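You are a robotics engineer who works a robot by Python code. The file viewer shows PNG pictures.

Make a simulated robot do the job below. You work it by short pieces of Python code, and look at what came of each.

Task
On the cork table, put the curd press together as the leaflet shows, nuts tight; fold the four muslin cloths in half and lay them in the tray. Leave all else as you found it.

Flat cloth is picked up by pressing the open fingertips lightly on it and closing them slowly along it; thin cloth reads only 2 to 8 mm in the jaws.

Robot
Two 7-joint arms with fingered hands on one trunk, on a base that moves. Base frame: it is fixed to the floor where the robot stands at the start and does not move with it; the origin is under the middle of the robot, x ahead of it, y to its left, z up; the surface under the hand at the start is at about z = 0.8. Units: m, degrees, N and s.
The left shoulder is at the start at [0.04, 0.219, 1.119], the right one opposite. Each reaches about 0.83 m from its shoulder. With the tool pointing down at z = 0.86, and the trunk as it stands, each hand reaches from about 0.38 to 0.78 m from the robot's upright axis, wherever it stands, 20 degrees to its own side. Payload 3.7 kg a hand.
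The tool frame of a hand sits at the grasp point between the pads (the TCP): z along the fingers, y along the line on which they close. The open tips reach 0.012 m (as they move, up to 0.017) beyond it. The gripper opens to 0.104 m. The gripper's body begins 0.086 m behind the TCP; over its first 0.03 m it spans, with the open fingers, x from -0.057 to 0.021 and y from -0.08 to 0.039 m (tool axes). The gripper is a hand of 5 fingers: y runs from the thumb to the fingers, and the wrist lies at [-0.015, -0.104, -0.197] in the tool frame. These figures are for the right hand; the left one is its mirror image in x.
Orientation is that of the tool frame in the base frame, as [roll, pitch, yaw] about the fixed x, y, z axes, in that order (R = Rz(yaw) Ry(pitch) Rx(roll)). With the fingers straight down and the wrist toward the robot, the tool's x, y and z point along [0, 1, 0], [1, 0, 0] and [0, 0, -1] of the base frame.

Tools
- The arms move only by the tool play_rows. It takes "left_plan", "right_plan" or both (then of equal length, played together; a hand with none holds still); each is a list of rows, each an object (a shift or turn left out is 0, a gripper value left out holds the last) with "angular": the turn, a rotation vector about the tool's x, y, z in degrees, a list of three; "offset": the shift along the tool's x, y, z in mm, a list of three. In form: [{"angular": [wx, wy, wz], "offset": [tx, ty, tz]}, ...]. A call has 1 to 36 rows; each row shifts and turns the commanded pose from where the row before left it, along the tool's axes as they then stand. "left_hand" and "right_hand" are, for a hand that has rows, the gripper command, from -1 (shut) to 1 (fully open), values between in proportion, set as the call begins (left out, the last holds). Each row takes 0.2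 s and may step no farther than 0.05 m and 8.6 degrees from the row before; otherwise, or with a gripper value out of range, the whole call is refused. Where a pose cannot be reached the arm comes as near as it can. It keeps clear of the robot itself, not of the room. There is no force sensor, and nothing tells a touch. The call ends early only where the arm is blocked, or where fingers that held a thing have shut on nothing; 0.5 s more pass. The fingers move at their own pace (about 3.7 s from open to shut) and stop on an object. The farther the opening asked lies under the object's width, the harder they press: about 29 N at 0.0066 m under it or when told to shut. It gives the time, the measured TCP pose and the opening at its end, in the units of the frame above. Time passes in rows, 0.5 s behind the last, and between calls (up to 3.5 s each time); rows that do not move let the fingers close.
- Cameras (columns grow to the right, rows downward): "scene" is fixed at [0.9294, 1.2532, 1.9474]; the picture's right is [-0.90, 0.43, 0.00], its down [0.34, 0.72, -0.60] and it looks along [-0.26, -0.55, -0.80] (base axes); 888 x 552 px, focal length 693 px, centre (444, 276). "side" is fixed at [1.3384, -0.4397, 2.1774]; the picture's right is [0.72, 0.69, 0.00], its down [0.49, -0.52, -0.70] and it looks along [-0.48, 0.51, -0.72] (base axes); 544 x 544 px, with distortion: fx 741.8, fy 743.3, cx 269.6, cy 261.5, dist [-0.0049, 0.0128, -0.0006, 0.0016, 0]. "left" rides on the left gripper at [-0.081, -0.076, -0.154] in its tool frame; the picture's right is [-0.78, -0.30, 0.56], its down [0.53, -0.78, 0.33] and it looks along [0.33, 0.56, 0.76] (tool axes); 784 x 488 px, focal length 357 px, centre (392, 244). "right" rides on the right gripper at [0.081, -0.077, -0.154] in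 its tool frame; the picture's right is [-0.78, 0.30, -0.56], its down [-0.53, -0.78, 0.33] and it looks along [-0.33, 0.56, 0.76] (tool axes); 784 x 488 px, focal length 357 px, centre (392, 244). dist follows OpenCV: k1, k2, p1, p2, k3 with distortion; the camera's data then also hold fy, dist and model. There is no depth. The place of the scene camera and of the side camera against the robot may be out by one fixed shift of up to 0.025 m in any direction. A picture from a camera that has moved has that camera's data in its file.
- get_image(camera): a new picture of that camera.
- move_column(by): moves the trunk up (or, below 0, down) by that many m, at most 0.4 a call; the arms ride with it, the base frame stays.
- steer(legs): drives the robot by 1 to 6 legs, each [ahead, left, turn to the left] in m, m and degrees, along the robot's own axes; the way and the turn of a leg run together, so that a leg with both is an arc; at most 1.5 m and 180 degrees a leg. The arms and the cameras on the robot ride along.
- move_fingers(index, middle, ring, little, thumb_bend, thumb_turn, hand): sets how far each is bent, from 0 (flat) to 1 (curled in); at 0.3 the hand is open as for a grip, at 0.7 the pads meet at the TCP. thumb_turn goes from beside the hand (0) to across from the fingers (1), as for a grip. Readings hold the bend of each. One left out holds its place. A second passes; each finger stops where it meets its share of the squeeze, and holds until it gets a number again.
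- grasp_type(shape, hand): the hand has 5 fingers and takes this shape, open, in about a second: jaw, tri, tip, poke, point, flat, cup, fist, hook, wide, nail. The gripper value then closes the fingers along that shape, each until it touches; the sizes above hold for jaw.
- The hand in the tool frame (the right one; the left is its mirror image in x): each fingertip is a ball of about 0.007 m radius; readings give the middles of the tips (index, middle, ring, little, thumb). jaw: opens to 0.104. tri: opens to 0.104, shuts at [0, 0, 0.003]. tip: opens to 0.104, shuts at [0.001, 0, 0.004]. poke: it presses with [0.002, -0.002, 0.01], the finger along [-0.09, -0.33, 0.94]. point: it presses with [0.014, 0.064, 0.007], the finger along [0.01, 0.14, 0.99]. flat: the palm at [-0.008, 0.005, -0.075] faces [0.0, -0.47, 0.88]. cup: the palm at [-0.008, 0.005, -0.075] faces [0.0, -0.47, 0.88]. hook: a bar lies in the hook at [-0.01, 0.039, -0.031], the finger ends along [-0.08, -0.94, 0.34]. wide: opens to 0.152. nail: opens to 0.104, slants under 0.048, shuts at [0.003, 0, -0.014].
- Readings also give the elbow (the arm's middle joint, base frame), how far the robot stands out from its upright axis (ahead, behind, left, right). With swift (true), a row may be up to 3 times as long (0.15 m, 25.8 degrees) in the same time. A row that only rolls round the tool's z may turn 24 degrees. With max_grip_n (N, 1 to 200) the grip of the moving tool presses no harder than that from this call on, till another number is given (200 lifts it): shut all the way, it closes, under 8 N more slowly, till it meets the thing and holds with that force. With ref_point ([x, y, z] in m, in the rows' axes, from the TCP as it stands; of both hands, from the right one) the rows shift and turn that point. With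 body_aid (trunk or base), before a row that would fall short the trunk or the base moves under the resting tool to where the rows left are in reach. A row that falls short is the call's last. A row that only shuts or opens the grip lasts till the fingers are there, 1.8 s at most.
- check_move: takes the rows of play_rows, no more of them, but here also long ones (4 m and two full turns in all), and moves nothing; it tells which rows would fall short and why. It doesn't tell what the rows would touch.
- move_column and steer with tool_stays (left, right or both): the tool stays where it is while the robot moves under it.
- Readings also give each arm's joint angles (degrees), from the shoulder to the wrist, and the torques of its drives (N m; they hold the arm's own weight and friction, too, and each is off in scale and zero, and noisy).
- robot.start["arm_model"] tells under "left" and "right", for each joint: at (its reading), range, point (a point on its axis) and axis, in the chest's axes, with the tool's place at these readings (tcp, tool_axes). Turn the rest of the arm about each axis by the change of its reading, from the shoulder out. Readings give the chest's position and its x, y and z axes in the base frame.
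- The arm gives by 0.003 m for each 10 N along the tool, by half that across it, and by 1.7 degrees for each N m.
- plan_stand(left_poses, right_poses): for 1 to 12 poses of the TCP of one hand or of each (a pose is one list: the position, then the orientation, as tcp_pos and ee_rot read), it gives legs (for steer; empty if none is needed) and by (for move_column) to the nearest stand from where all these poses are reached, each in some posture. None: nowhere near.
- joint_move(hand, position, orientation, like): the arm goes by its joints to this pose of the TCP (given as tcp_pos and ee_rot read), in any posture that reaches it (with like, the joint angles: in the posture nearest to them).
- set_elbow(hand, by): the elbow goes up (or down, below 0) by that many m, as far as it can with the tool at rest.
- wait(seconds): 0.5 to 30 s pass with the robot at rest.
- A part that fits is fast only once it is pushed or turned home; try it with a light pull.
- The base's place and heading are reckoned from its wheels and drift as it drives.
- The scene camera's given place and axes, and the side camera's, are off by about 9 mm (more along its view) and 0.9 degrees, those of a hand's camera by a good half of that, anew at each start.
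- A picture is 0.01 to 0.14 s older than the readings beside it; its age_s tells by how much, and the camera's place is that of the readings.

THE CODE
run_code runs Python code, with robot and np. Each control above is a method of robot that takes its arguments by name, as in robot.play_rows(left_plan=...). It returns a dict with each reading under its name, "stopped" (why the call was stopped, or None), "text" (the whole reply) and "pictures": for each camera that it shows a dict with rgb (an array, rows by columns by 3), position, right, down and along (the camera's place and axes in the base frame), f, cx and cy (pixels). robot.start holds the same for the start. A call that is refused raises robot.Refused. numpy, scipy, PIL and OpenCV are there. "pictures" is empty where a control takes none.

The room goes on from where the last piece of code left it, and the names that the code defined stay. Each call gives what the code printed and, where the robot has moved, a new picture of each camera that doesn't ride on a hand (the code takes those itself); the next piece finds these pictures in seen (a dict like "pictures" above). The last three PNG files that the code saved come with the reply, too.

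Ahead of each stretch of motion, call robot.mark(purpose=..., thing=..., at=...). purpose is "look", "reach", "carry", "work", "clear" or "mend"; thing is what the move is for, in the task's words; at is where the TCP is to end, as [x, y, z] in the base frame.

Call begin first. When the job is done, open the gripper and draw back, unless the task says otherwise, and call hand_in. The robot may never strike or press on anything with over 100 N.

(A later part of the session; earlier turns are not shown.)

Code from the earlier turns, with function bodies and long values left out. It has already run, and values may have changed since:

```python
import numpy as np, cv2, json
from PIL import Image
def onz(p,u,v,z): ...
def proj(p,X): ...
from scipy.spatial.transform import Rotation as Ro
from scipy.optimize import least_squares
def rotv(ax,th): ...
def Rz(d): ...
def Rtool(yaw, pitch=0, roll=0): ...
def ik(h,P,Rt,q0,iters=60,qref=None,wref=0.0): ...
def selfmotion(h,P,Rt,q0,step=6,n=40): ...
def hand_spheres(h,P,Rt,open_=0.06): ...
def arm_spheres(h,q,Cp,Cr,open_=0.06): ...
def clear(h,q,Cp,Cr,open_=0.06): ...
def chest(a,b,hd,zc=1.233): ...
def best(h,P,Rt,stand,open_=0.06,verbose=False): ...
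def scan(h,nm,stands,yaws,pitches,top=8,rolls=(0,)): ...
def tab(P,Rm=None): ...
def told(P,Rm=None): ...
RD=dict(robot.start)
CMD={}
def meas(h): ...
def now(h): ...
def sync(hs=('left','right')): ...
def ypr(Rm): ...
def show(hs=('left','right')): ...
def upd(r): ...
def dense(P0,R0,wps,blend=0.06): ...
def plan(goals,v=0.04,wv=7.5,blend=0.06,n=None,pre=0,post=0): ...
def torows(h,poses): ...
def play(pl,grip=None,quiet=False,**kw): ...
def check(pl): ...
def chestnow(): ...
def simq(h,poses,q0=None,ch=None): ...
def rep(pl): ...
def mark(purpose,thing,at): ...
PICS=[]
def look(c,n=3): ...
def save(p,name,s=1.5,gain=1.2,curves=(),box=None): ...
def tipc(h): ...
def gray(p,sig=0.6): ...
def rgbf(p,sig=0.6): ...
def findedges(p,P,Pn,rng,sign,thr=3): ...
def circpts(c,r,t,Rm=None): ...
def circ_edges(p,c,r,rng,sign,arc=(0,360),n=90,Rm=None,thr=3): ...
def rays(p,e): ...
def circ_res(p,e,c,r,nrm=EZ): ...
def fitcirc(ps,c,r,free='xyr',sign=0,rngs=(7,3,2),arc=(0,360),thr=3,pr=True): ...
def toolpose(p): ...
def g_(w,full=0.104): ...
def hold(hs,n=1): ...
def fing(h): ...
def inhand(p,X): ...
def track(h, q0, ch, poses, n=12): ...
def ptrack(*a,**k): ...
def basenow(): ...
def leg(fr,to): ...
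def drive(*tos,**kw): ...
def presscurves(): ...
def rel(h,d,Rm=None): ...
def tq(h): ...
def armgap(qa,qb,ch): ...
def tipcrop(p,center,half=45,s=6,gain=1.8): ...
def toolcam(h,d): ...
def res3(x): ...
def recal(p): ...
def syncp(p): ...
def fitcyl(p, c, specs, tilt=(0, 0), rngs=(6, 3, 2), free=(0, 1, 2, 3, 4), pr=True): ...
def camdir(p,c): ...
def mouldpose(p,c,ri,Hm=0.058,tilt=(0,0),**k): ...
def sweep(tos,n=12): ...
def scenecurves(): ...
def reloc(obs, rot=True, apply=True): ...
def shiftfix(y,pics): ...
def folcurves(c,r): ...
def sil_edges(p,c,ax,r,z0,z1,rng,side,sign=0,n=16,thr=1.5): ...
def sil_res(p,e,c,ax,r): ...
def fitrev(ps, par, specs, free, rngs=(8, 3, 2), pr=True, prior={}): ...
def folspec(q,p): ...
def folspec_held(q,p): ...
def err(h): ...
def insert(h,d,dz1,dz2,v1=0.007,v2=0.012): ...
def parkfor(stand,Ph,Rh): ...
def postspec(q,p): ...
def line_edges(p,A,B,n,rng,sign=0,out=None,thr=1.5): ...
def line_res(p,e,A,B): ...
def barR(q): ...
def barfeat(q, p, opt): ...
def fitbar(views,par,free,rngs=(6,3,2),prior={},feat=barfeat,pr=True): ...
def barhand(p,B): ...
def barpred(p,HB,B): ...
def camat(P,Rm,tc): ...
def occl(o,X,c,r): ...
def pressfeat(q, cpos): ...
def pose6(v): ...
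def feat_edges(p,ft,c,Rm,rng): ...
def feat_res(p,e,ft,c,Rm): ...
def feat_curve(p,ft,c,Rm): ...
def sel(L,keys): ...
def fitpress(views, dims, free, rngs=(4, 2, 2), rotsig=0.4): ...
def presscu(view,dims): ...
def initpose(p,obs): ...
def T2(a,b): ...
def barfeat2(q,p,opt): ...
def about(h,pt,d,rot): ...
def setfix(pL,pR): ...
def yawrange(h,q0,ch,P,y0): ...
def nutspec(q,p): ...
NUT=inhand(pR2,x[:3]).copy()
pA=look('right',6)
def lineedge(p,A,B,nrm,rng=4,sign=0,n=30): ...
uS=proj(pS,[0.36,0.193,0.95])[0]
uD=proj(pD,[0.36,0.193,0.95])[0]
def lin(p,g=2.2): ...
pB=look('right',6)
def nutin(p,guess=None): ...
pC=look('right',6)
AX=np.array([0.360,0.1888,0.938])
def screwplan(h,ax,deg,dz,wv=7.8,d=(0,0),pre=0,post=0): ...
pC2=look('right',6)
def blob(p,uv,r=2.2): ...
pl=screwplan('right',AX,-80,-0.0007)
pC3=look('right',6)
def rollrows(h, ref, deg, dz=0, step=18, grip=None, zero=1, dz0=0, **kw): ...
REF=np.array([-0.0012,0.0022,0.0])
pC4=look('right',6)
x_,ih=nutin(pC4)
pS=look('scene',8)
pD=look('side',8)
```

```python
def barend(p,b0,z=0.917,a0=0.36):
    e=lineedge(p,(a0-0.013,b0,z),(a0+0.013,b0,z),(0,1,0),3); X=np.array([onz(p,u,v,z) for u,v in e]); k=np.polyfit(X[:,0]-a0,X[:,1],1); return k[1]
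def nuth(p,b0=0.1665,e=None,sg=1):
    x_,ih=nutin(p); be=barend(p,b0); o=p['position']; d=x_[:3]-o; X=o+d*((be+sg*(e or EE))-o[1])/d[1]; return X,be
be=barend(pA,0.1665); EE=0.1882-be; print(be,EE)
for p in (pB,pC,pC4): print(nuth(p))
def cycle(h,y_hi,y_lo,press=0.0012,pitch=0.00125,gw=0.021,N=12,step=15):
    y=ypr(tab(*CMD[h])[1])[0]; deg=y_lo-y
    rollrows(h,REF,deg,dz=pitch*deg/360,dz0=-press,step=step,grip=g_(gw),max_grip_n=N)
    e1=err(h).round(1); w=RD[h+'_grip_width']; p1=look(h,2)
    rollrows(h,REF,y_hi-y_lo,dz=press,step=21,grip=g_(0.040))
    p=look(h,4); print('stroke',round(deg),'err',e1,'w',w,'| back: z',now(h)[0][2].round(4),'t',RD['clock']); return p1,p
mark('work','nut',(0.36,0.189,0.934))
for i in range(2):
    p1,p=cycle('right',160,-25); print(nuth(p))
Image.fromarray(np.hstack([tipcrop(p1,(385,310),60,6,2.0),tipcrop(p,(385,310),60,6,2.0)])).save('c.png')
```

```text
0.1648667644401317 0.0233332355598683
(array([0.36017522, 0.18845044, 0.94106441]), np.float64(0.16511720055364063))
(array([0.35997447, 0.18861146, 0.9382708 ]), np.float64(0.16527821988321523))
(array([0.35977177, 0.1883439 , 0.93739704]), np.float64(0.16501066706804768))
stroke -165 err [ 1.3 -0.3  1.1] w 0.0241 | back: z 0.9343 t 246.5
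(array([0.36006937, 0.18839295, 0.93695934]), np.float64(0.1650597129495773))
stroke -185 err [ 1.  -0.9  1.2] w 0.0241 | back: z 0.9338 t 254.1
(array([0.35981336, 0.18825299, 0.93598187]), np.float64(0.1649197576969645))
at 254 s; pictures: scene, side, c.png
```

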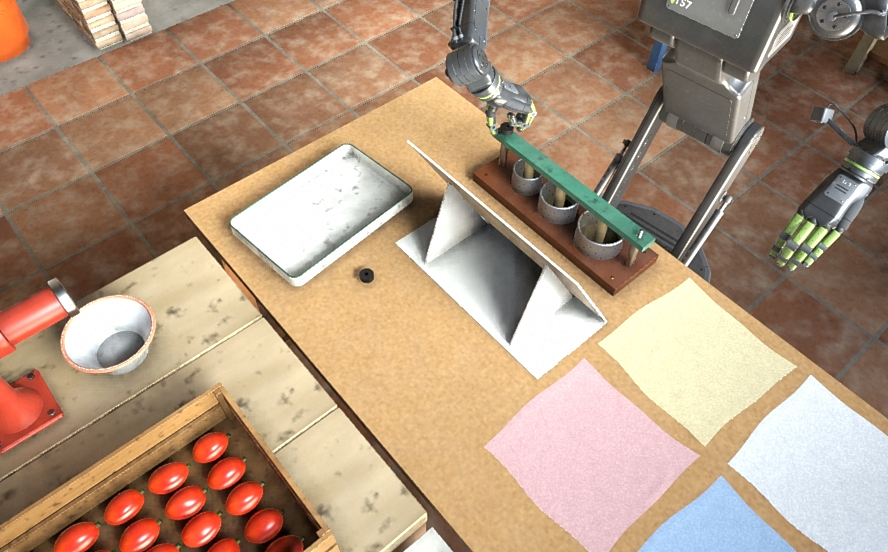

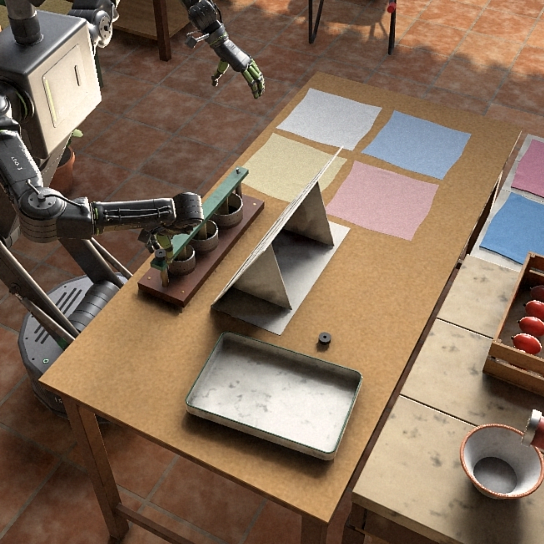

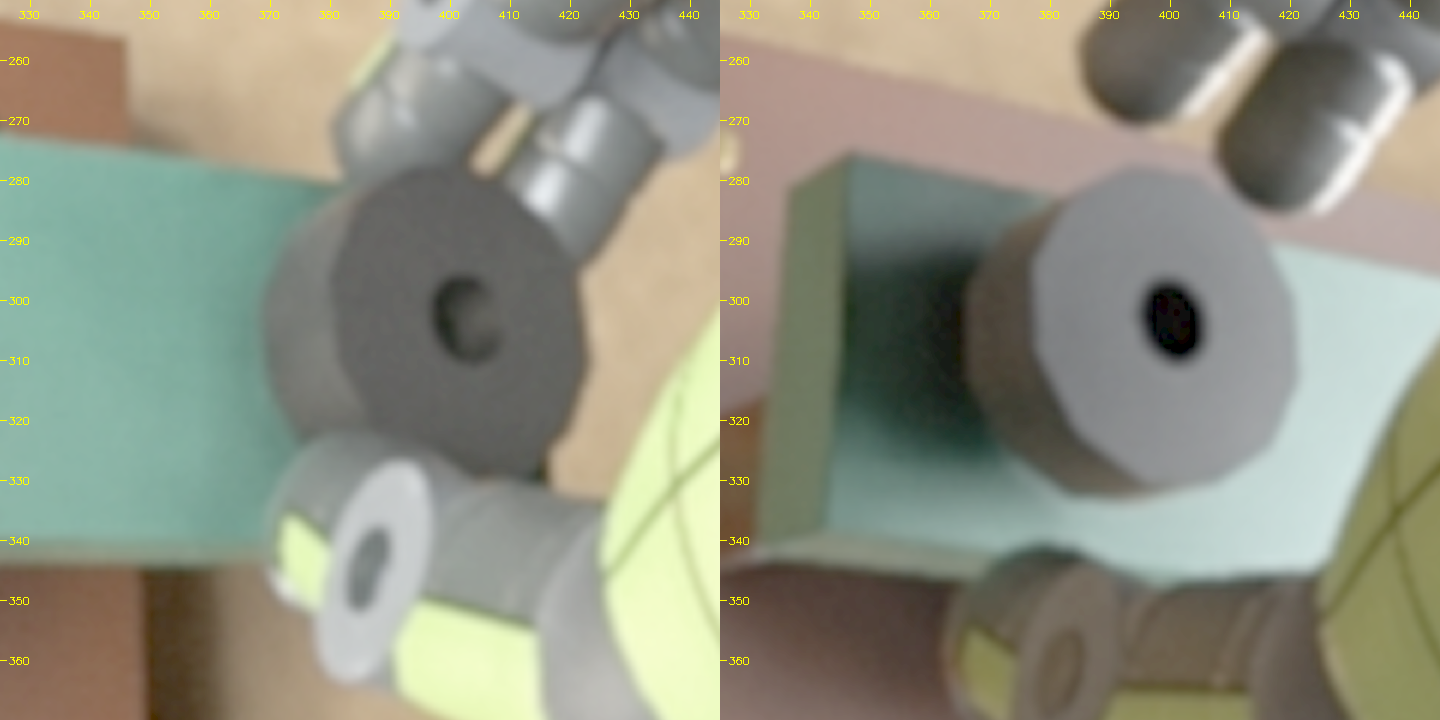

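```python
def nutphase(p,X=None):
    x_,_=nutin(p); c=x_[:3]; az=np.degrees(np.arctan2(*(p['position']-c)[1::-1]))
    e=circ_edges(p,c,0.0143,2.5,0,(az+75,az+285),n=140,thr=2); Q=np.array([onz(p,u,v,c[2]) for u,v in e])-c
    r=np.hypot(Q[:,0],Q[:,1]); t=np.arctan2(Q[:,1],Q[:,0])
    def f(y):
        tt=(t-y[0])%(np.pi/6)-np.pi/12; return (r*1000-(y[1]*np.cos(np.pi/12)/np.cos(tt)+y[2]*np.cos(t)+y[3]*np.sin(t)+y[4]*np.cos(2*t)+y[5]*np.sin(2*t)))
    best=min((least_squares(f,[np.radians(k),14.5,0,0,0,0],loss='cauchy',f_scale=0.15) for k in range(0,30,5)),key=lambda s:s.cost)
    return round(float(np.degrees(best.x[0])%30),1),round(best.x[1],2),round(best.cost,2)
print([nutphase(q) for q in (pC,pC4,PICS[-3],p)])
mark('work','nut',(0.36,0.189,0.931))
for i in range(4):
    p1,p=cycle('right',160,-25,press=0.0008,pitch=0.0015,step=18); print(nuth(p)[0].round(4),nutphase(p))
Image.fromarray(np.hstack([tipcrop(p1,(385,310),60,6,2.0),tipcrop(p,(385,310),60,6,2.0)])).save('c.png')
```

```text
[(15.3, np.float64(15.13), np.float64(1.74)), (4.6, np.float64(14.17), np.float64(1.58)), (20.3, np.float64(14.85), np.float64(1.43)), (17.5, np.float64(14.77), np.float64(0.98))]
stroke -185 err [ 1.7 -0.5  1.4] w 0.0234 | back: z 0.9328 t 261.7
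[0.3601 0.1883 0.9354] (12.9, np.float64(14.59), np.float64(1.06))
stroke -185 err [ 1.6 -1.   0.8] w 0.0238 | back: z 0.9324 t 269.1
[0.3599 0.1884 0.9347] (11.7, np.float64(14.66), np.float64(1.06))
stroke -185 err [ 2.4 -0.2  0.7] w 0.0209 | back: z 0.9313 t 276.6
[0.3596 0.1883 0.9327] (18.4, np.float64(14.82), np.float64(1.09))
stroke -185 err [ 1.5 -1.1  0.2] w 0.0234 | back: z 0.9295 t 284.0
[0.3602 0.1886 0.9323] (13.6, np.float64(14.81), np.float64(1.02))
at 284 s; pictures: scene, side, c.png
```

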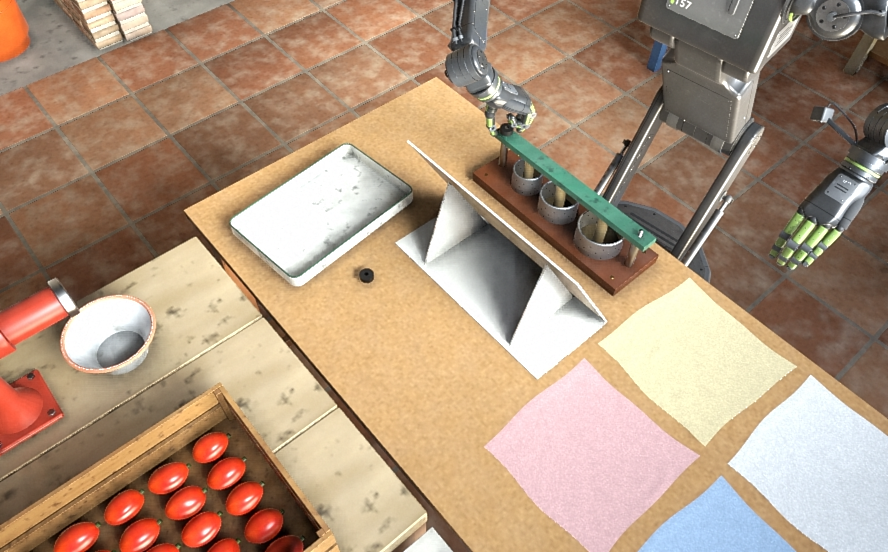

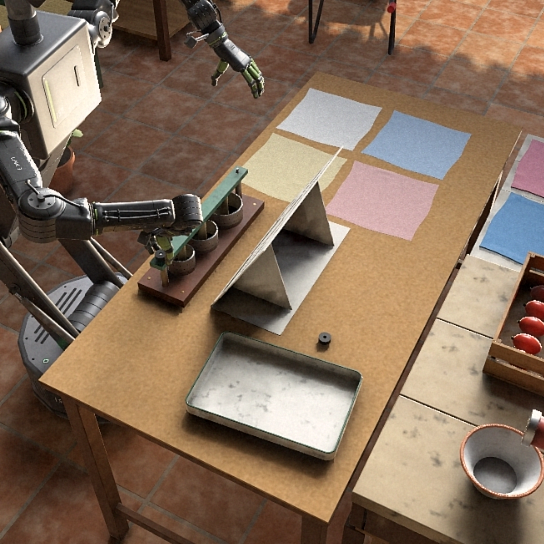

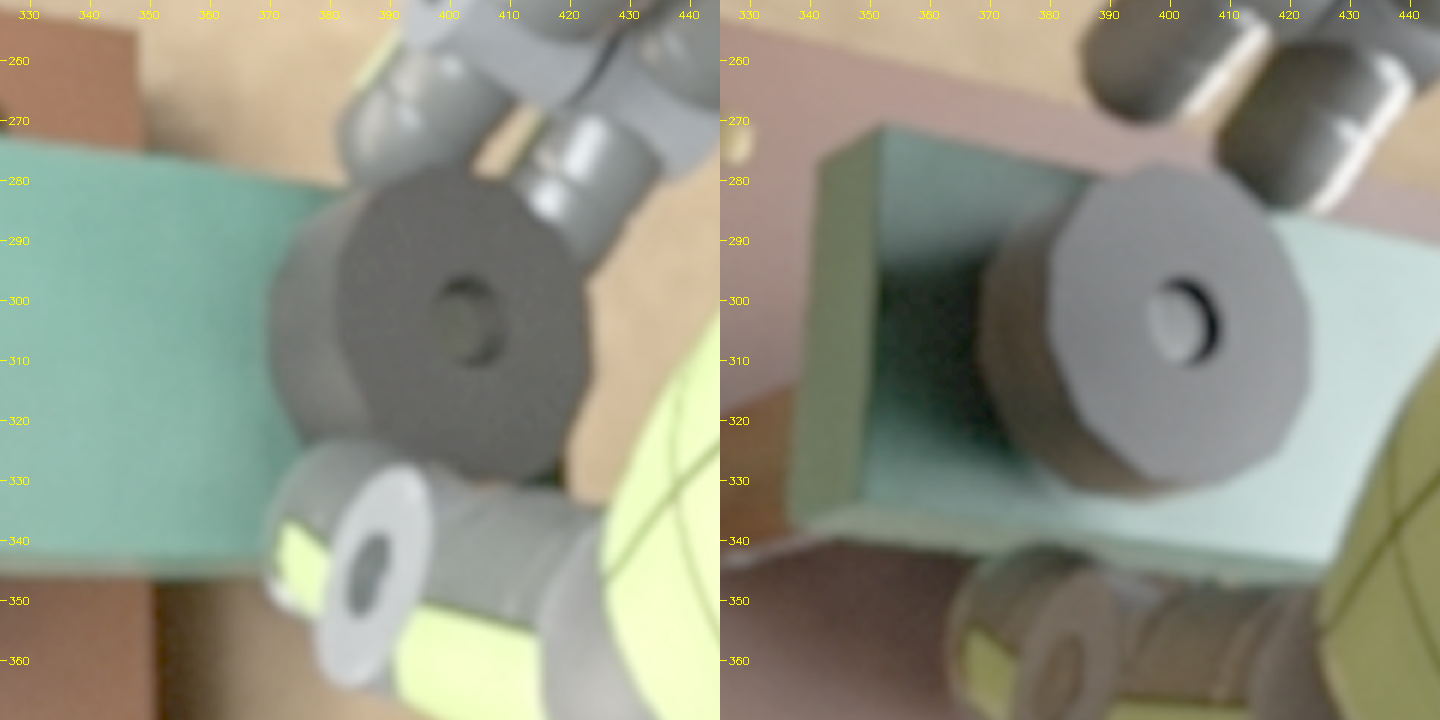

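```python
def nutfit(p,c0=None):
    P,Rm=toolpose(p); c=(P+Rm@NUT) if c0 is None else np.array(c0,float)
    for it,rng in enumerate((4,2.5)):
        az=np.degrees(np.arctan2(*(p['position']-c)[1::-1]))
        e=np.vstack([circ_edges(p,c,0.0145,rng,0,(az+75,az+285),n=140,thr=2),circ_edges(p,c,0.0145,rng,0,(az-45,az+45),n=60,thr=1.5)]); Q=np.array([onz(p,u,v,c[2]) for u,v in e])-c
        def f(y):
            q=Q[:,:2]*1000-y[2:4]; t=np.arctan2(q[:,1],q[:,0]); tt=(t-y[0])%(np.pi/6)-np.pi/12; return np.hypot(*q.T)-y[1]*np.cos(np.pi/12)/np.cos(tt)
        b=min((least_squares(f,[np.radians(k),14.7,0,0],loss='cauchy',f_scale=0.15) for k in range(0,30,6)),key=lambda s:s.cost); c=c+np.r_[b.x[2:4]/1000,0]
    return c,round(float(np.degrees(b.x[0])%30),1),round(b.x[1],2)
def nutrep(p,b0=0.1655,sg=1):
    c,ph,r=nutfit(p); be=barend(p,b0); o=p['position']; d=c-o; X=o+d*((be+sg*EE)-o[1])/d[1]
    return 'top',X.round(4),'phase',ph,'r',r,'barend',round(be,4)
for q in PICS[-9::2]: print(q['id'],nutrep(q))
syncp(p); print(tab(*CMD['right'])[0].round(4),ypr(tab(*CMD['right'])[1]).round(2))
mark('work','nut',(0.36,0.189,0.9305))
for i in range(2):
    up=0.9306-tab(*CMD['right'])[0][2]
    if i==0:
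        play(plan({'right':[rel('right',[0.0003,-0.0002,up],Rtool(160))]}),quiet=True)
    p1,p=cycle('right',160,-25,press=0.0,pitch=0.0,step=18); print(nutrep(p))
Image.fromarray(np.hstack([tipcrop(p1,(385,310),60,6,2.0),tipcrop(p,(385,310),60,6,2.0)])).save('c.png')
```

```text
100 ('top', array([0.36  , 0.1878, 0.9362]), 'phase', 18.6, 'r', np.float64(14.83), 'barend', np.float64(0.1645))
102 ('top', array([0.3602, 0.188 , 0.9355]), 'phase', 13.5, 'r', np.float64(14.84), 'barend', np.float64(0.1647))
104 ('top', array([0.36  , 0.188 , 0.9349]), 'phase', 12.2, 'r', np.float64(14.81), 'barend', np.float64(0.1647))
106 ('top', array([0.3598, 0.1879, 0.9338]), 'phase', 17.6, 'r', np.float64(14.87), 'barend', np.float64(0.1645))
108 ('top', array([0.3601, 0.1885, 0.9328]), 'phase', 13.1, 'r', np.float64(14.95), 'barend', np.float64(0.1651))
[0.3615 0.1875 0.9299] [1.5997e+02 2.1000e-01 9.0000e-02]
stroke -185 err [ 1.1 -0.4  0.5] w 0.022 | back: z 0.9307 t 291.9
('top', array([0.3598, 0.1887, 0.9321]), 'phase', 13.4, 'r', np.float64(14.82), 'barend', np.float64(0.1653))
stroke -185 err [2.2 2.1 2. ] w 0.0212 | back: z 0.931 t 299.6
('top', array([0.3598, 0.1885, 0.9321]), 'phase', 13.8, 'r', np.float64(14.8), 'barend', np.float64(0.1652))
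at 300 s; pictures: scene, side, c.png
```

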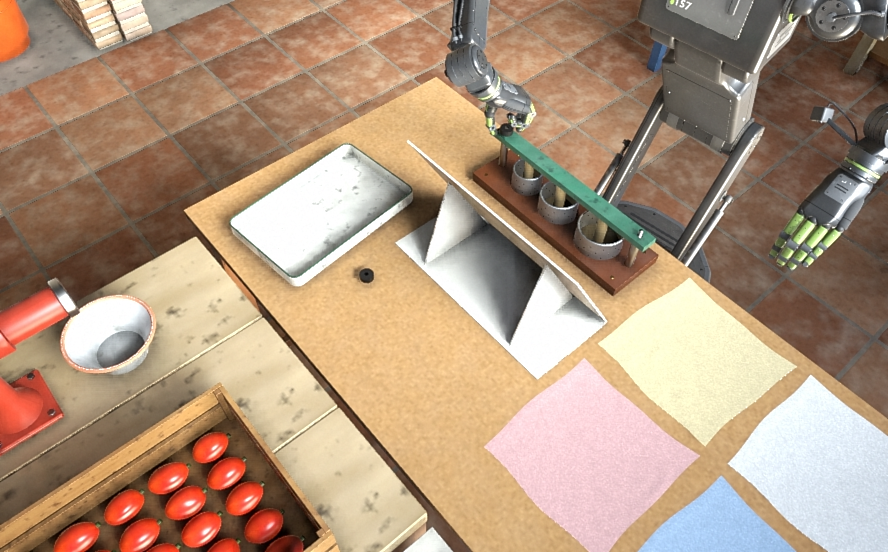

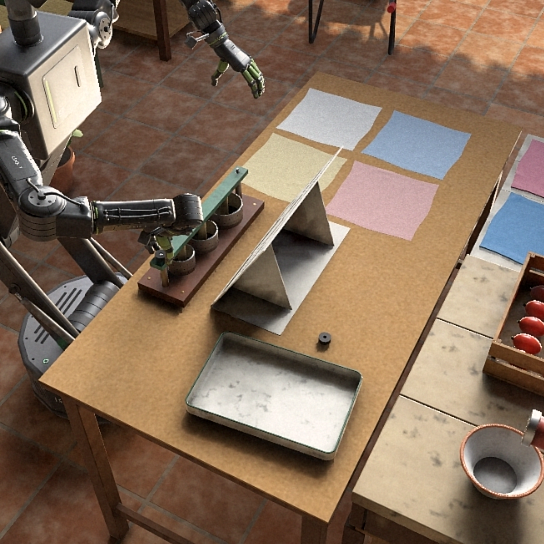

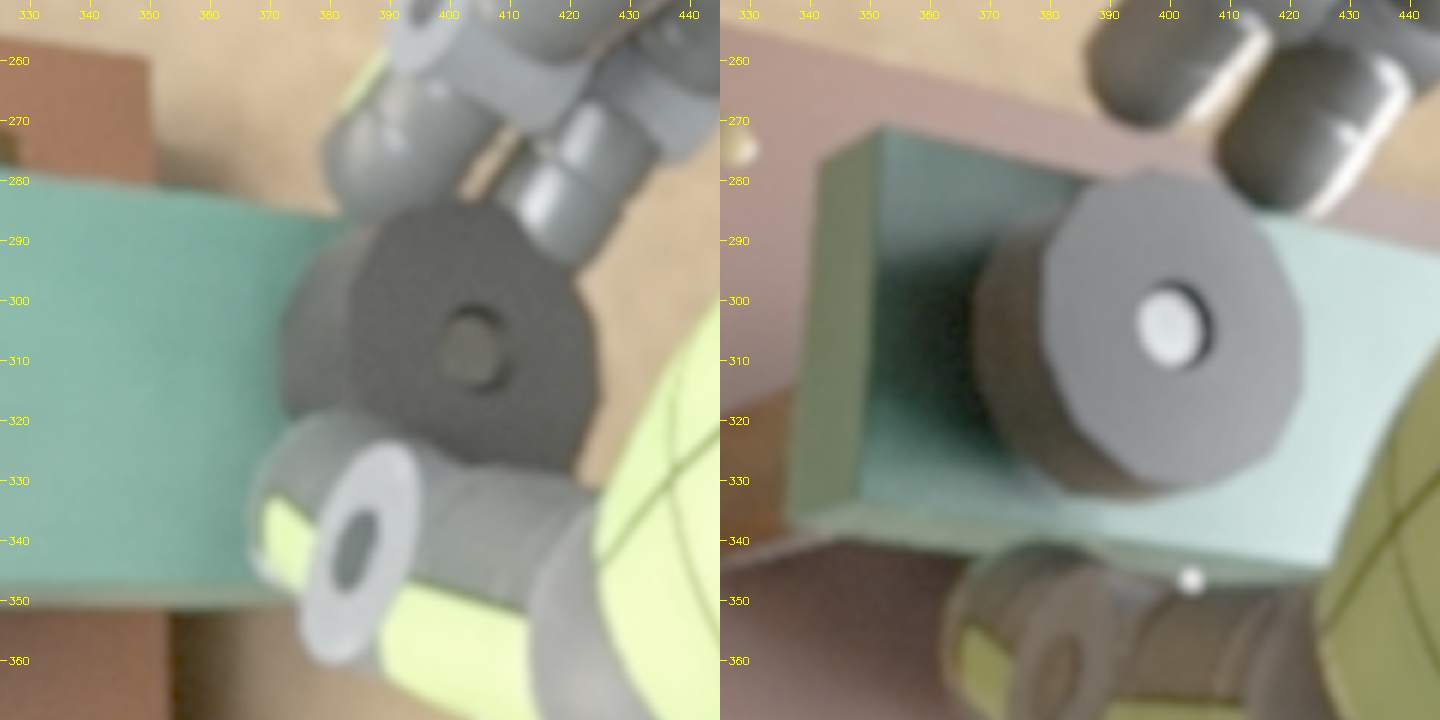

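```python
pS0=look('scene',6)
syncp(p); c,ph,r=nutfit(p); print(c.round(4),inhand(p,c).round(4))
mark('work','nut',(0.36,0.189,0.9298))
P,Rm=tab(*CMD['right'])
play(plan({'right':[(np.array([0.3598,0.1885,0.9297])-Rm@REF,Rm)]},post=3),grip={'right':g_(0.016)},max_grip_n=28); fing('right')
q0_=look('right',4); print(nutrep(q0_)); t0=tq('right')
rollrows('right',REF,-28,step=7,zero=0); show(['right']); fing('right'); print((tq('right')-t0).round(2))
q1_=look('right',4); print(nutrep(q1_))
Image.fromarray(np.hstack([tipcrop(q0_,(385,310),60,6,2.0),tipcrop(q1_,(385,310),60,6,2.0)])).save('c.png')
```

```text
[0.3601 0.188  0.9329] [-0.0005  0.0015 -0.0017]
right [0.3618 0.1856 0.9285] [160.2   0.3   0.3] err mm [ 0.3 -1.  -1.2] w 0.022 q [80.2, 40.5, -93.3, 77.4, 118.1, -95.8, -116.5] elb [ 0.249 -0.026  1.184]
base [-0.095  0.341] 7.7 chest z 1.2279 t 300.8
0.022 [0.62, 0.62, 0.99, 1.0, 0.61, 1.0] [[0.0078, 0.0169, 0.0036], [-0.0098, 0.0185, 0.003], [-0.0246, -0.0065, -0.0614], [-0.036, -0.0082, -0.0659], [0.0011, -0.0174, 0.0021]]
('top', array([0.3596, 0.1886, 0.9318]), 'phase', 14.2, 'r', np.float64(15.08), 'barend', np.float64(0.1653))
right [0.3589 0.1839 0.9284] [133.    0.3   0.4] err mm [-1.5 -2.2 -1.3] w 0.0202 q [77.4, 49.3, -89.9, 84.7, 120.3, -81.8, -95.4] elb [ 0.221 -0.067  1.18 ]
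base [-0.095  0.341] 7.7 chest z 1.228 t 302.3
0.0202 [0.65, 0.6, 1.0, 1.0, 0.62, 1.0] [[0.0089, 0.0146, 0.0028], [-0.0084, 0.0214, 0.0038], [-0.0246, -0.0035, -0.0651], [-0.0365, -0.0048, -0.0702], [-0.006, -0.0173, 0.0016]]
[ 0.28  0.9   2.12 -1.94 -0.03  1.64  0.03]
('top', array([0.3599, 0.1888, 0.9318]), 'phase', 13.1, 'r', np.float64(15.15), 'barend', np.float64(0.1654))
at 302 s; pictures: scene, side, c.png
```

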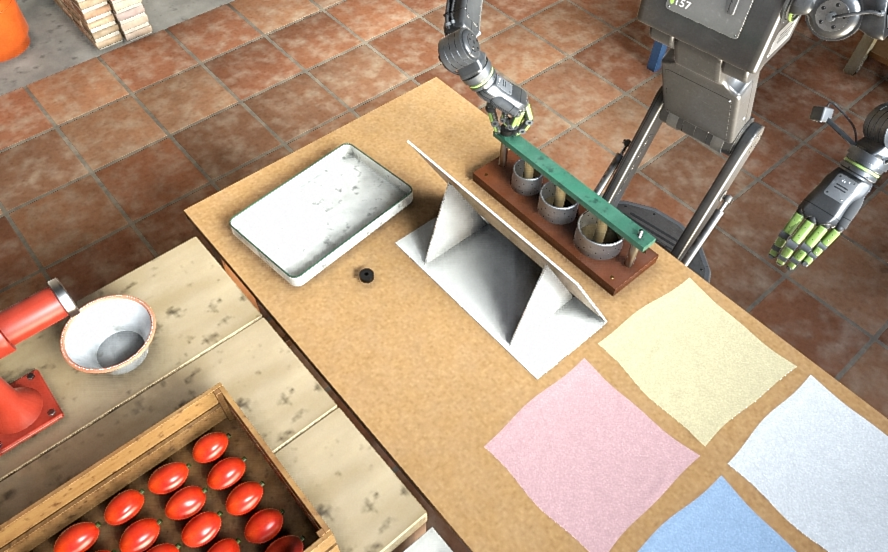

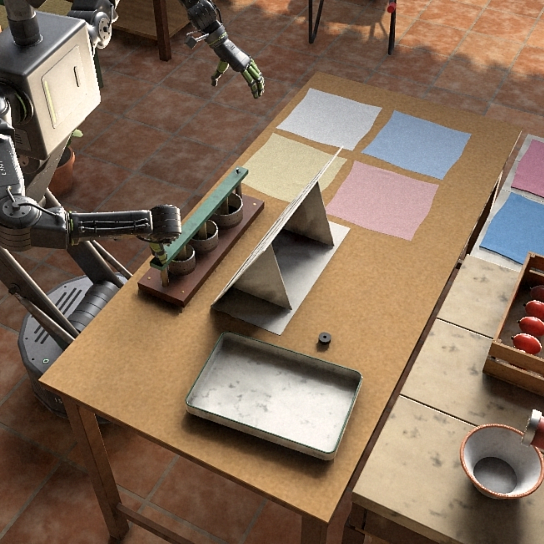

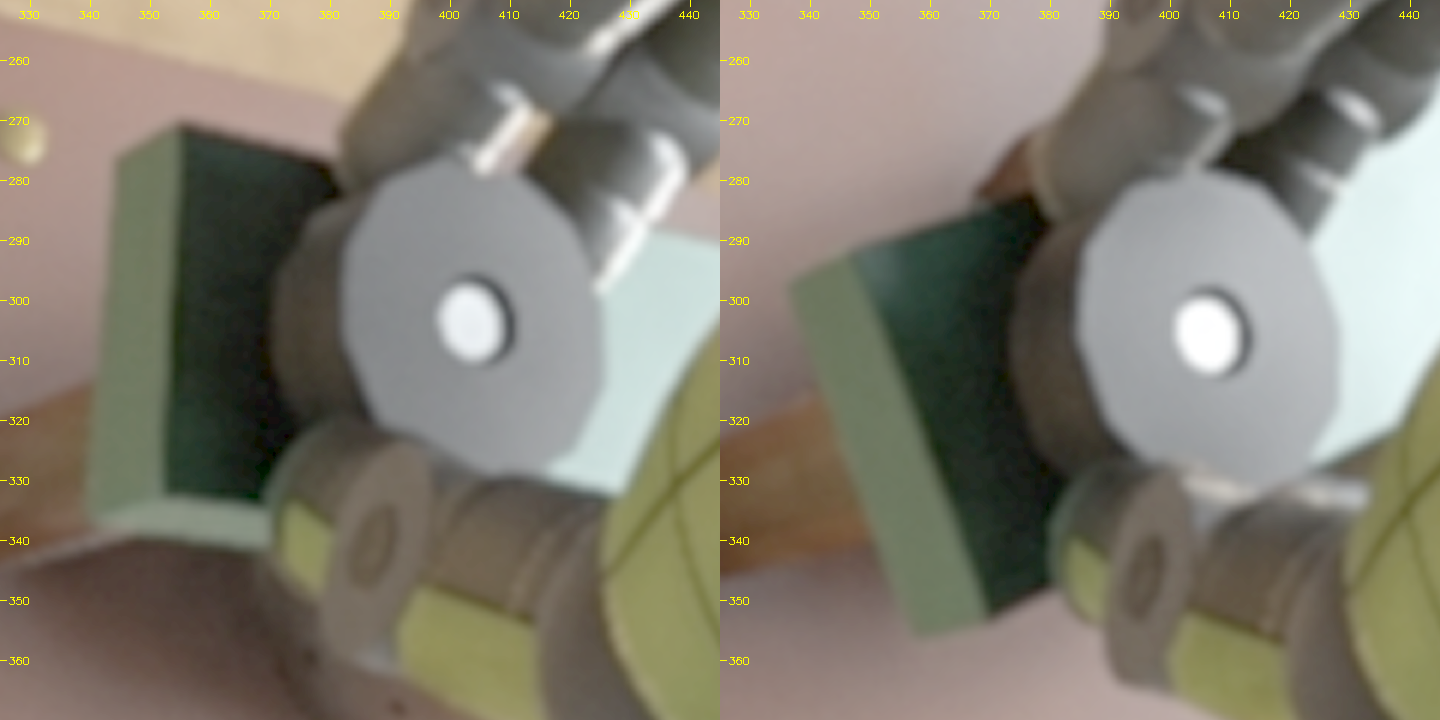

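```python
t1=tq('right')
rollrows('right',REF,-20,step=7,zero=0); show(['right']); fing('right'); print((tq('right')-t1).round(2))
q2_=look('right',6); print(nutrep(q2_))
pS=look('scene',6)
Image.fromarray(np.hstack([tipcrop(q1_,(385,310),60,6,2.0),tipcrop(q2_,(385,310),60,6,2.0)])).save('c.png')
Image.fromarray(np.hstack([tipcrop(pS0,(600,235),60,6,1.2),tipcrop(pS,(600,235),60,6,1.2)])).save('c2.png')
```

```text
right [0.3577 0.1839 0.9284] [113.4  -0.3   0.5] err mm [-1.9 -2.1 -1.3] w 0.0202 q [76.3, 55.7, -89.9, 92.3, 118.5, -68.8, -78.7] elb [ 0.197 -0.093  1.185]
base [-0.095  0.341] 7.7 chest z 1.2302 t 303.6
0.0202 [0.65, 0.6, 1.0, 1.0, 0.62, 1.0] [[0.0103, 0.0142, 0.003], [-0.0096, 0.0199, 0.0035], [-0.0246, -0.0035, -0.0651], [-0.0365, -0.0048, -0.0702], [-0.0054, -0.0175, 0.0012]]
[-0.81  0.45 -0.05  0.87 -0.18  0.47  0.22]
('top', array([0.3599, 0.1885, 0.9318]), 'phase', 3.3, 'r', np.float64(15.07), 'barend', np.float64(0.1652))
at 304 s; pictures: scene, side, c.png, c2.png
```

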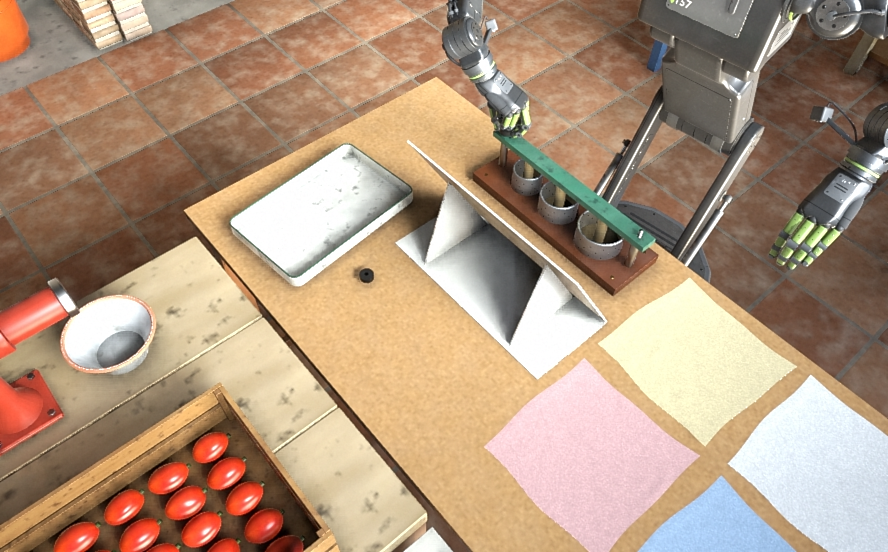

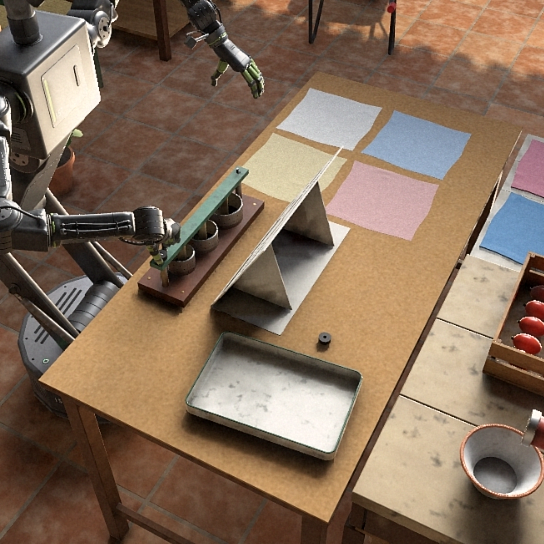

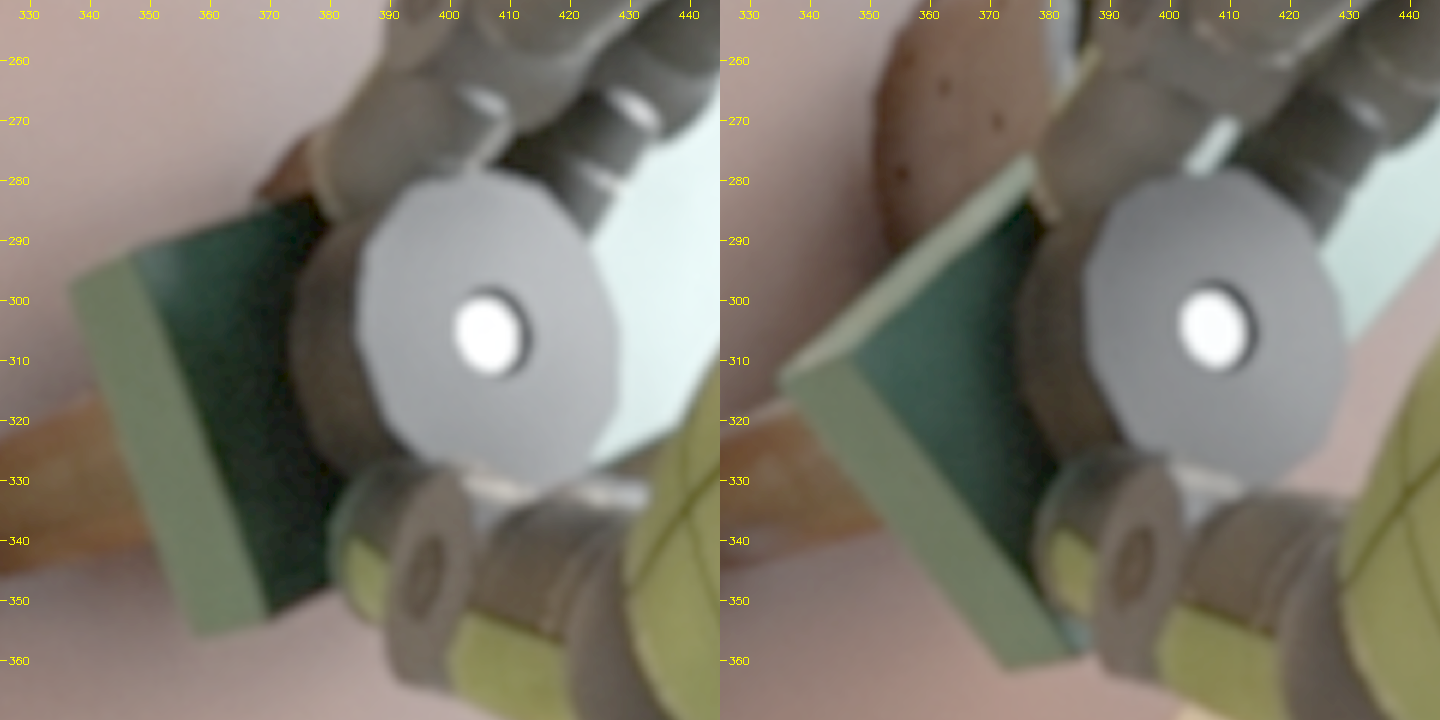

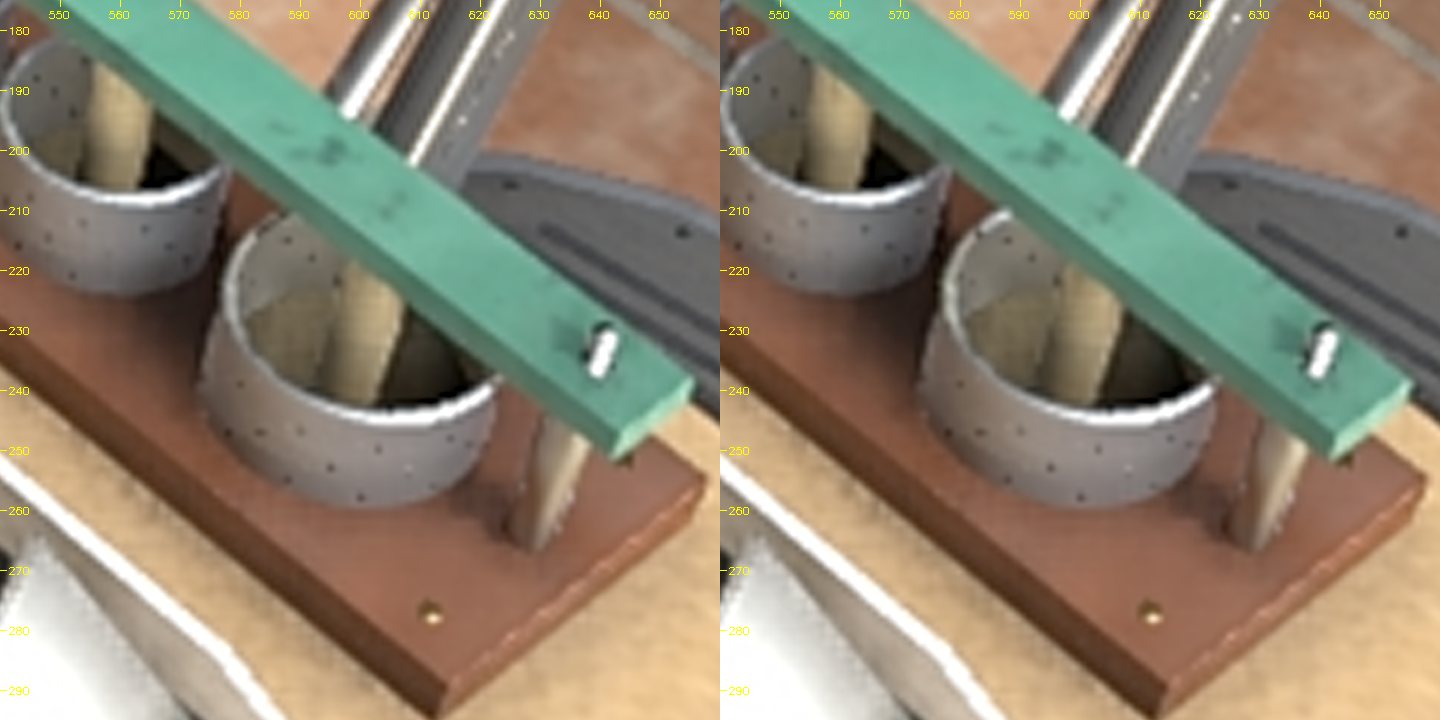

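```python
ph0=3.3; QQ=[]
for i in range(4):
    rollrows('right',REF,-20,step=7,zero=0); q_=look('right',5); QQ.append(q_); c,ph,r=nutfit(q_)
    dph=(ph0-ph+5)%30-5; ph0=ph
    print('yaw',ypr(now('right')[1]).round(1),'err',err('right').round(1),'w',RD['right_grip_width'],'nut turned',round(dph,1),c.round(4),np.array(RD['right_fingertips'])[[0,1,4]].round(4).tolist())
    if dph<2.5: break
Image.fromarray(np.hstack([tipcrop(q_,(390,310),55,5,2.0) for q_ in QQ[-3:]])).save('c.png')
```

```text
yaw [92.9 -0.2  0.7] err [-6.   5.6  0.9] w 0.0122 nut turned -0.3 [0.3553 0.1942 0.9325] [[0.0077, 0.0088, 0.0031], [-0.0095, 0.0151, 0.0038], [0.0122, 0.0025, -0.0032]]
at 305 s; pictures: scene, side, c.png
```

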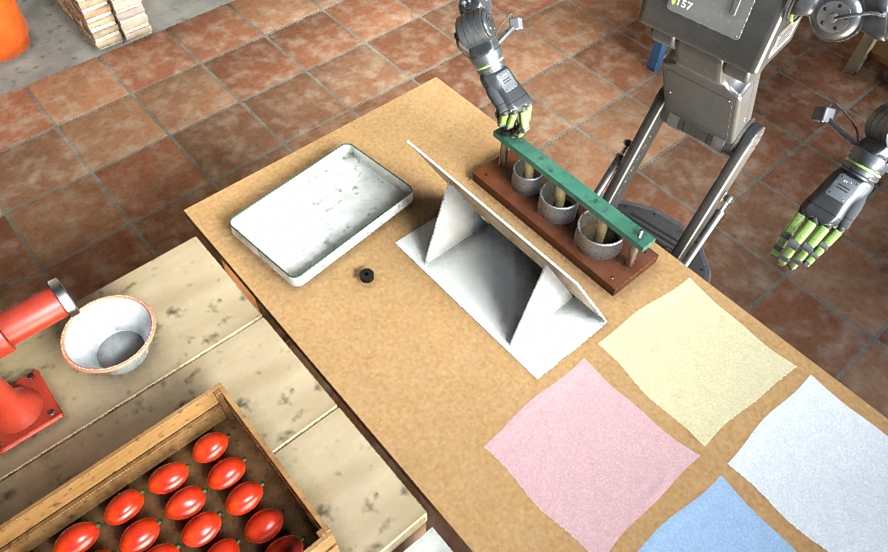

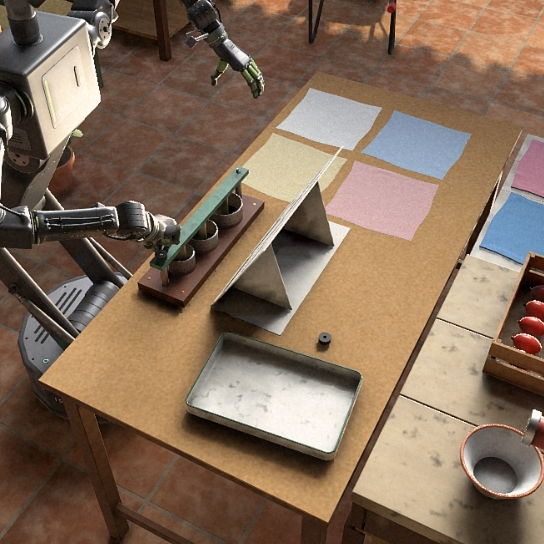

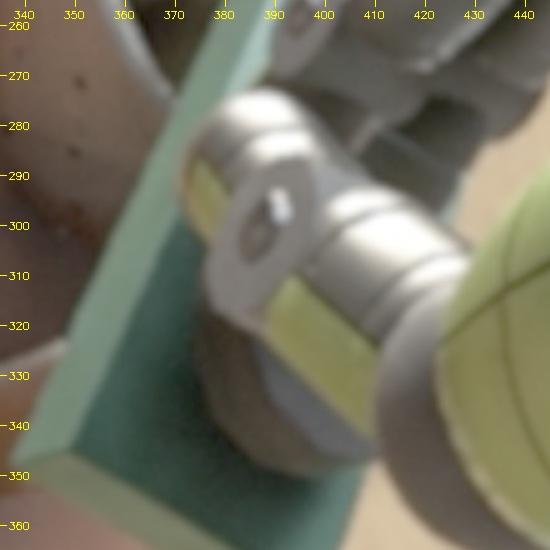

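```python
pq=look('right',4); pS=look('scene',6); pD=look('side',6)
show(); fing('right'); print(tq('right'))
print('cmd',tab(*CMD['right'])[0].round(4),ypr(tab(*CMD['right'])[1]).round(1),'pic pose',toolpose(pq)[0].round(4))
save(pq,'r.png',1.5)
Image.fromarray(np.hstack([tipcrop(pS,uS.round().astype(int),36,10,1.4),tipcrop(pD,uD.round().astype(int),36,10,1.8)])).save('c2.png')
d_=np.abs(np.asarray(pS['rgb'],float)-np.asarray(pS0['rgb'],float)).mean(2)
Image.fromarray(cv2.resize(np.clip(d_[60:320,440:700]*5,0,255).astype(np.uint8),None,fx=3,fy=3)).save('d.png')
```

```text
left [0.233  0.7807 1.019 ] [ 3.   0.2 -0.2] err mm [-2.   0.5  0.7] w 0.1235 q [8.6, 114.5, -27.4, 127.0, 73.3, -29.4, 41.6] elb [-0.124  0.853  1.352]
right [0.3527 0.1919 0.9306] [92.9 -0.2  0.7] err mm [-6.   5.6  0.9] w 0.0122 q [78.8, 61.8, -94.0, 102.0, 113.3, -53.9, -57.1] elb [ 0.174 -0.116  1.193]
base [-0.095  0.342] 7.7 chest z 1.227 t 304.9
0.0122 [0.7, 0.64, 1.0, 1.0, 0.76, 0.97] [[0.0077, 0.0088, 0.0031], [-0.0095, 0.0151, 0.0038], [-0.0246, -0.0038, -0.0665], [-0.0365, -0.0048, -0.0702], [0.0122, 0.0025, -0.0032]]
[13.37  6.7   8.4  -3.85 -2.14  1.47 -0.39]
cmd [0.3587 0.1863 0.9297] [92.4  0.1  0.3] pic pose [0.3529 0.1925 0.9308]
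at 305 s; pictures: r.png, c2.png, d.png
```

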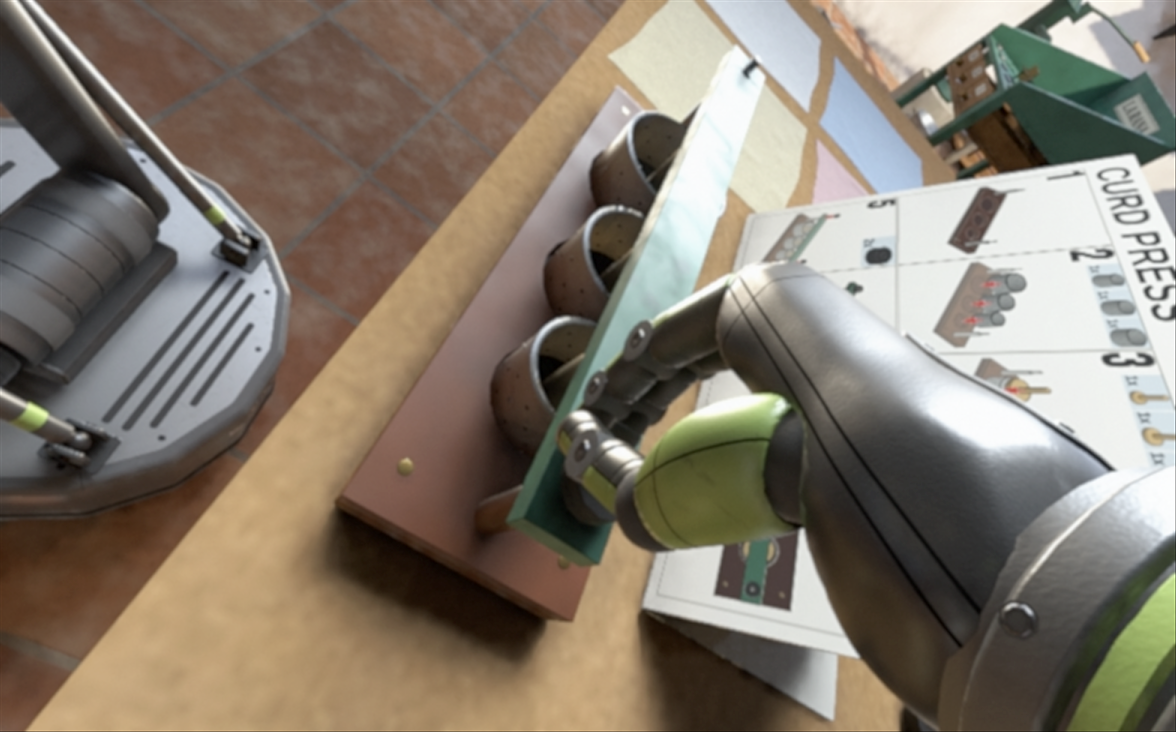

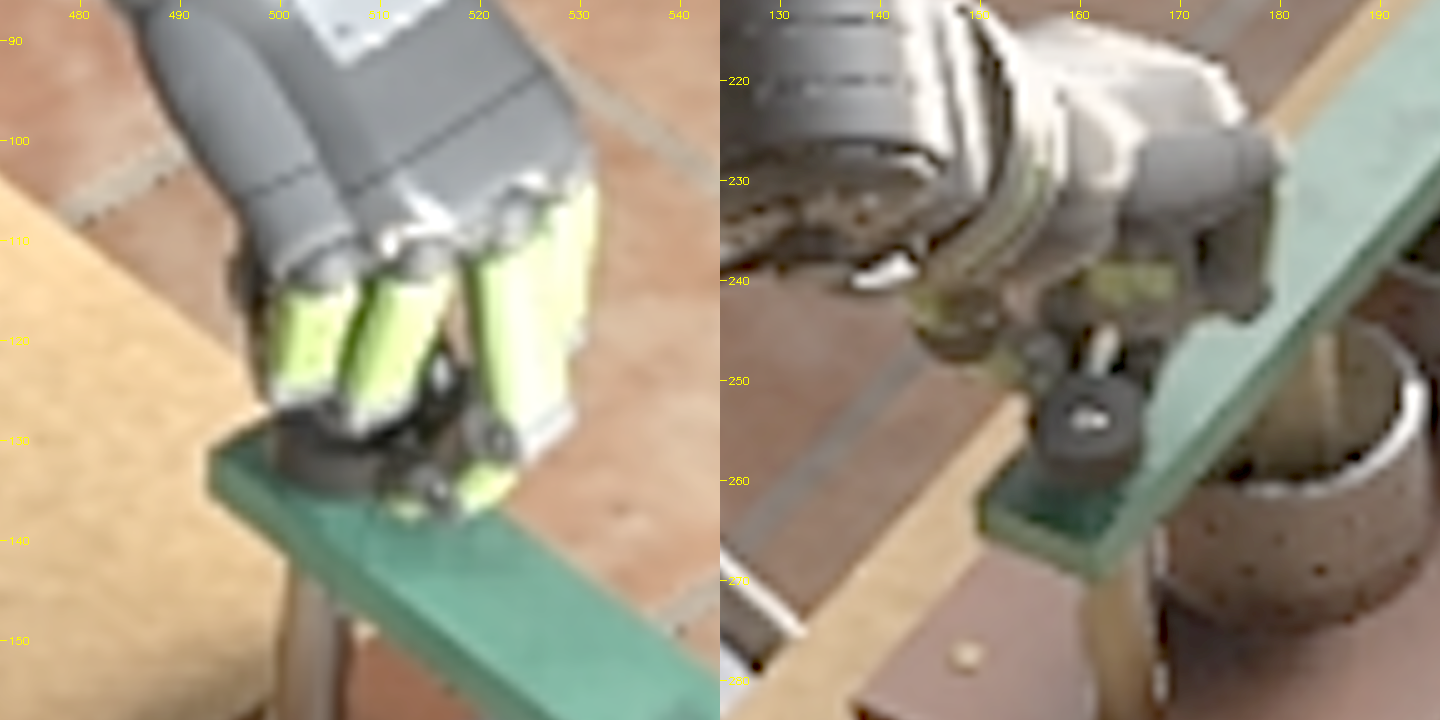

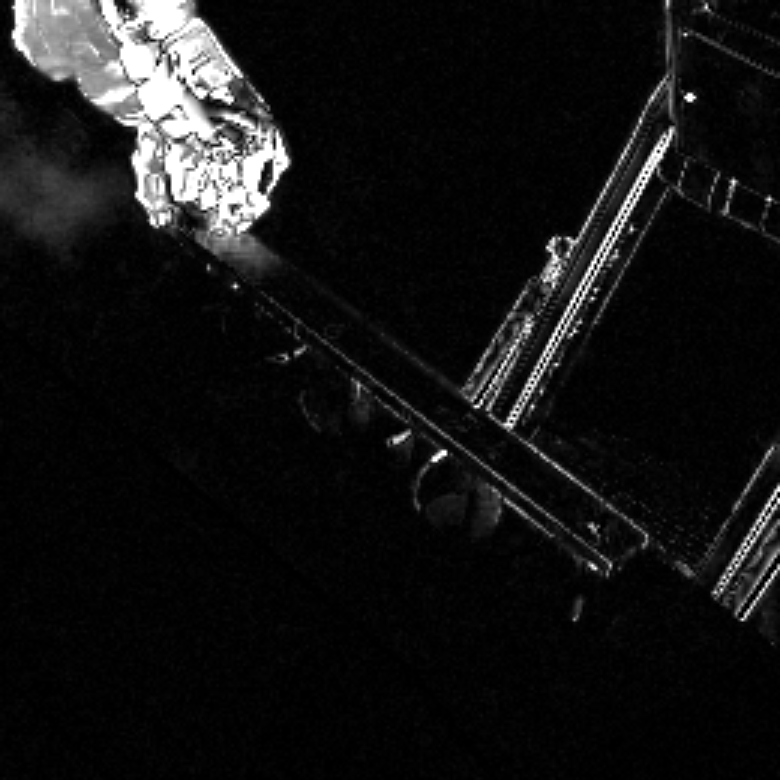

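```python
AXR=np.array([0.3599,0.1885])
def at_nut(ax,z,yaw,ref=None):
    Rm=Rtool(yaw); return (np.r_[ax[:2],z]-Rm@(REF if ref is None else ref),Rm)
mark('mend','nut',(0.36,0.189,0.930))
play(plan({'right':[rel('right',[-0.002,0.002,0.014]),at_nut(AXR,0.946,105),at_nut(AXR,0.945,135),at_nut(AXR,0.9300,140)]},v=0.012,blend=0.004),grip={'right':g_(0.042)},max_grip_n=28)
fing('right')
p=look('right',6); print(nutrep(p), inhand(p,nutfit(p)[0]).round(4), toolpose(p)[0].round(4))
Image.fromarray(tipcrop(p,(390,310),60,7,2.0)).save('c.png')
```

```text
right [0.3621 0.1859 0.9294] [ 1.398e+02 -1.000e-01  4.000e-01] err mm [ 1.3 -0.3 -0.6] w 0.0425 q [79.1, 46.8, -91.5, 82.5, 120.5, -85.3, -100.6] elb [ 0.23  -0.056  1.183]
base [-0.095  0.341] 7.7 chest z 1.2269 t 307.4
0.0425 [0.54, 0.54, 0.95, 0.96, 0.53, 1.0] [[0.0078, 0.027, 0.0045], [-0.0076, 0.0287, 0.0035], [-0.0254, -0.007, -0.0552], [-0.0356, -0.0083, -0.0622], [0.0006, -0.0284, 0.0035]]
('top', array([0.3598, 0.1886, 0.932 ]), 'phase', 2.4, 'r', np.float64(15.01), 'barend', np.float64(0.1653)) [-0.0005  0.003  -0.0017] [0.3618 0.1866 0.9298]
at 307 s; pictures: scene, side, c.png
```

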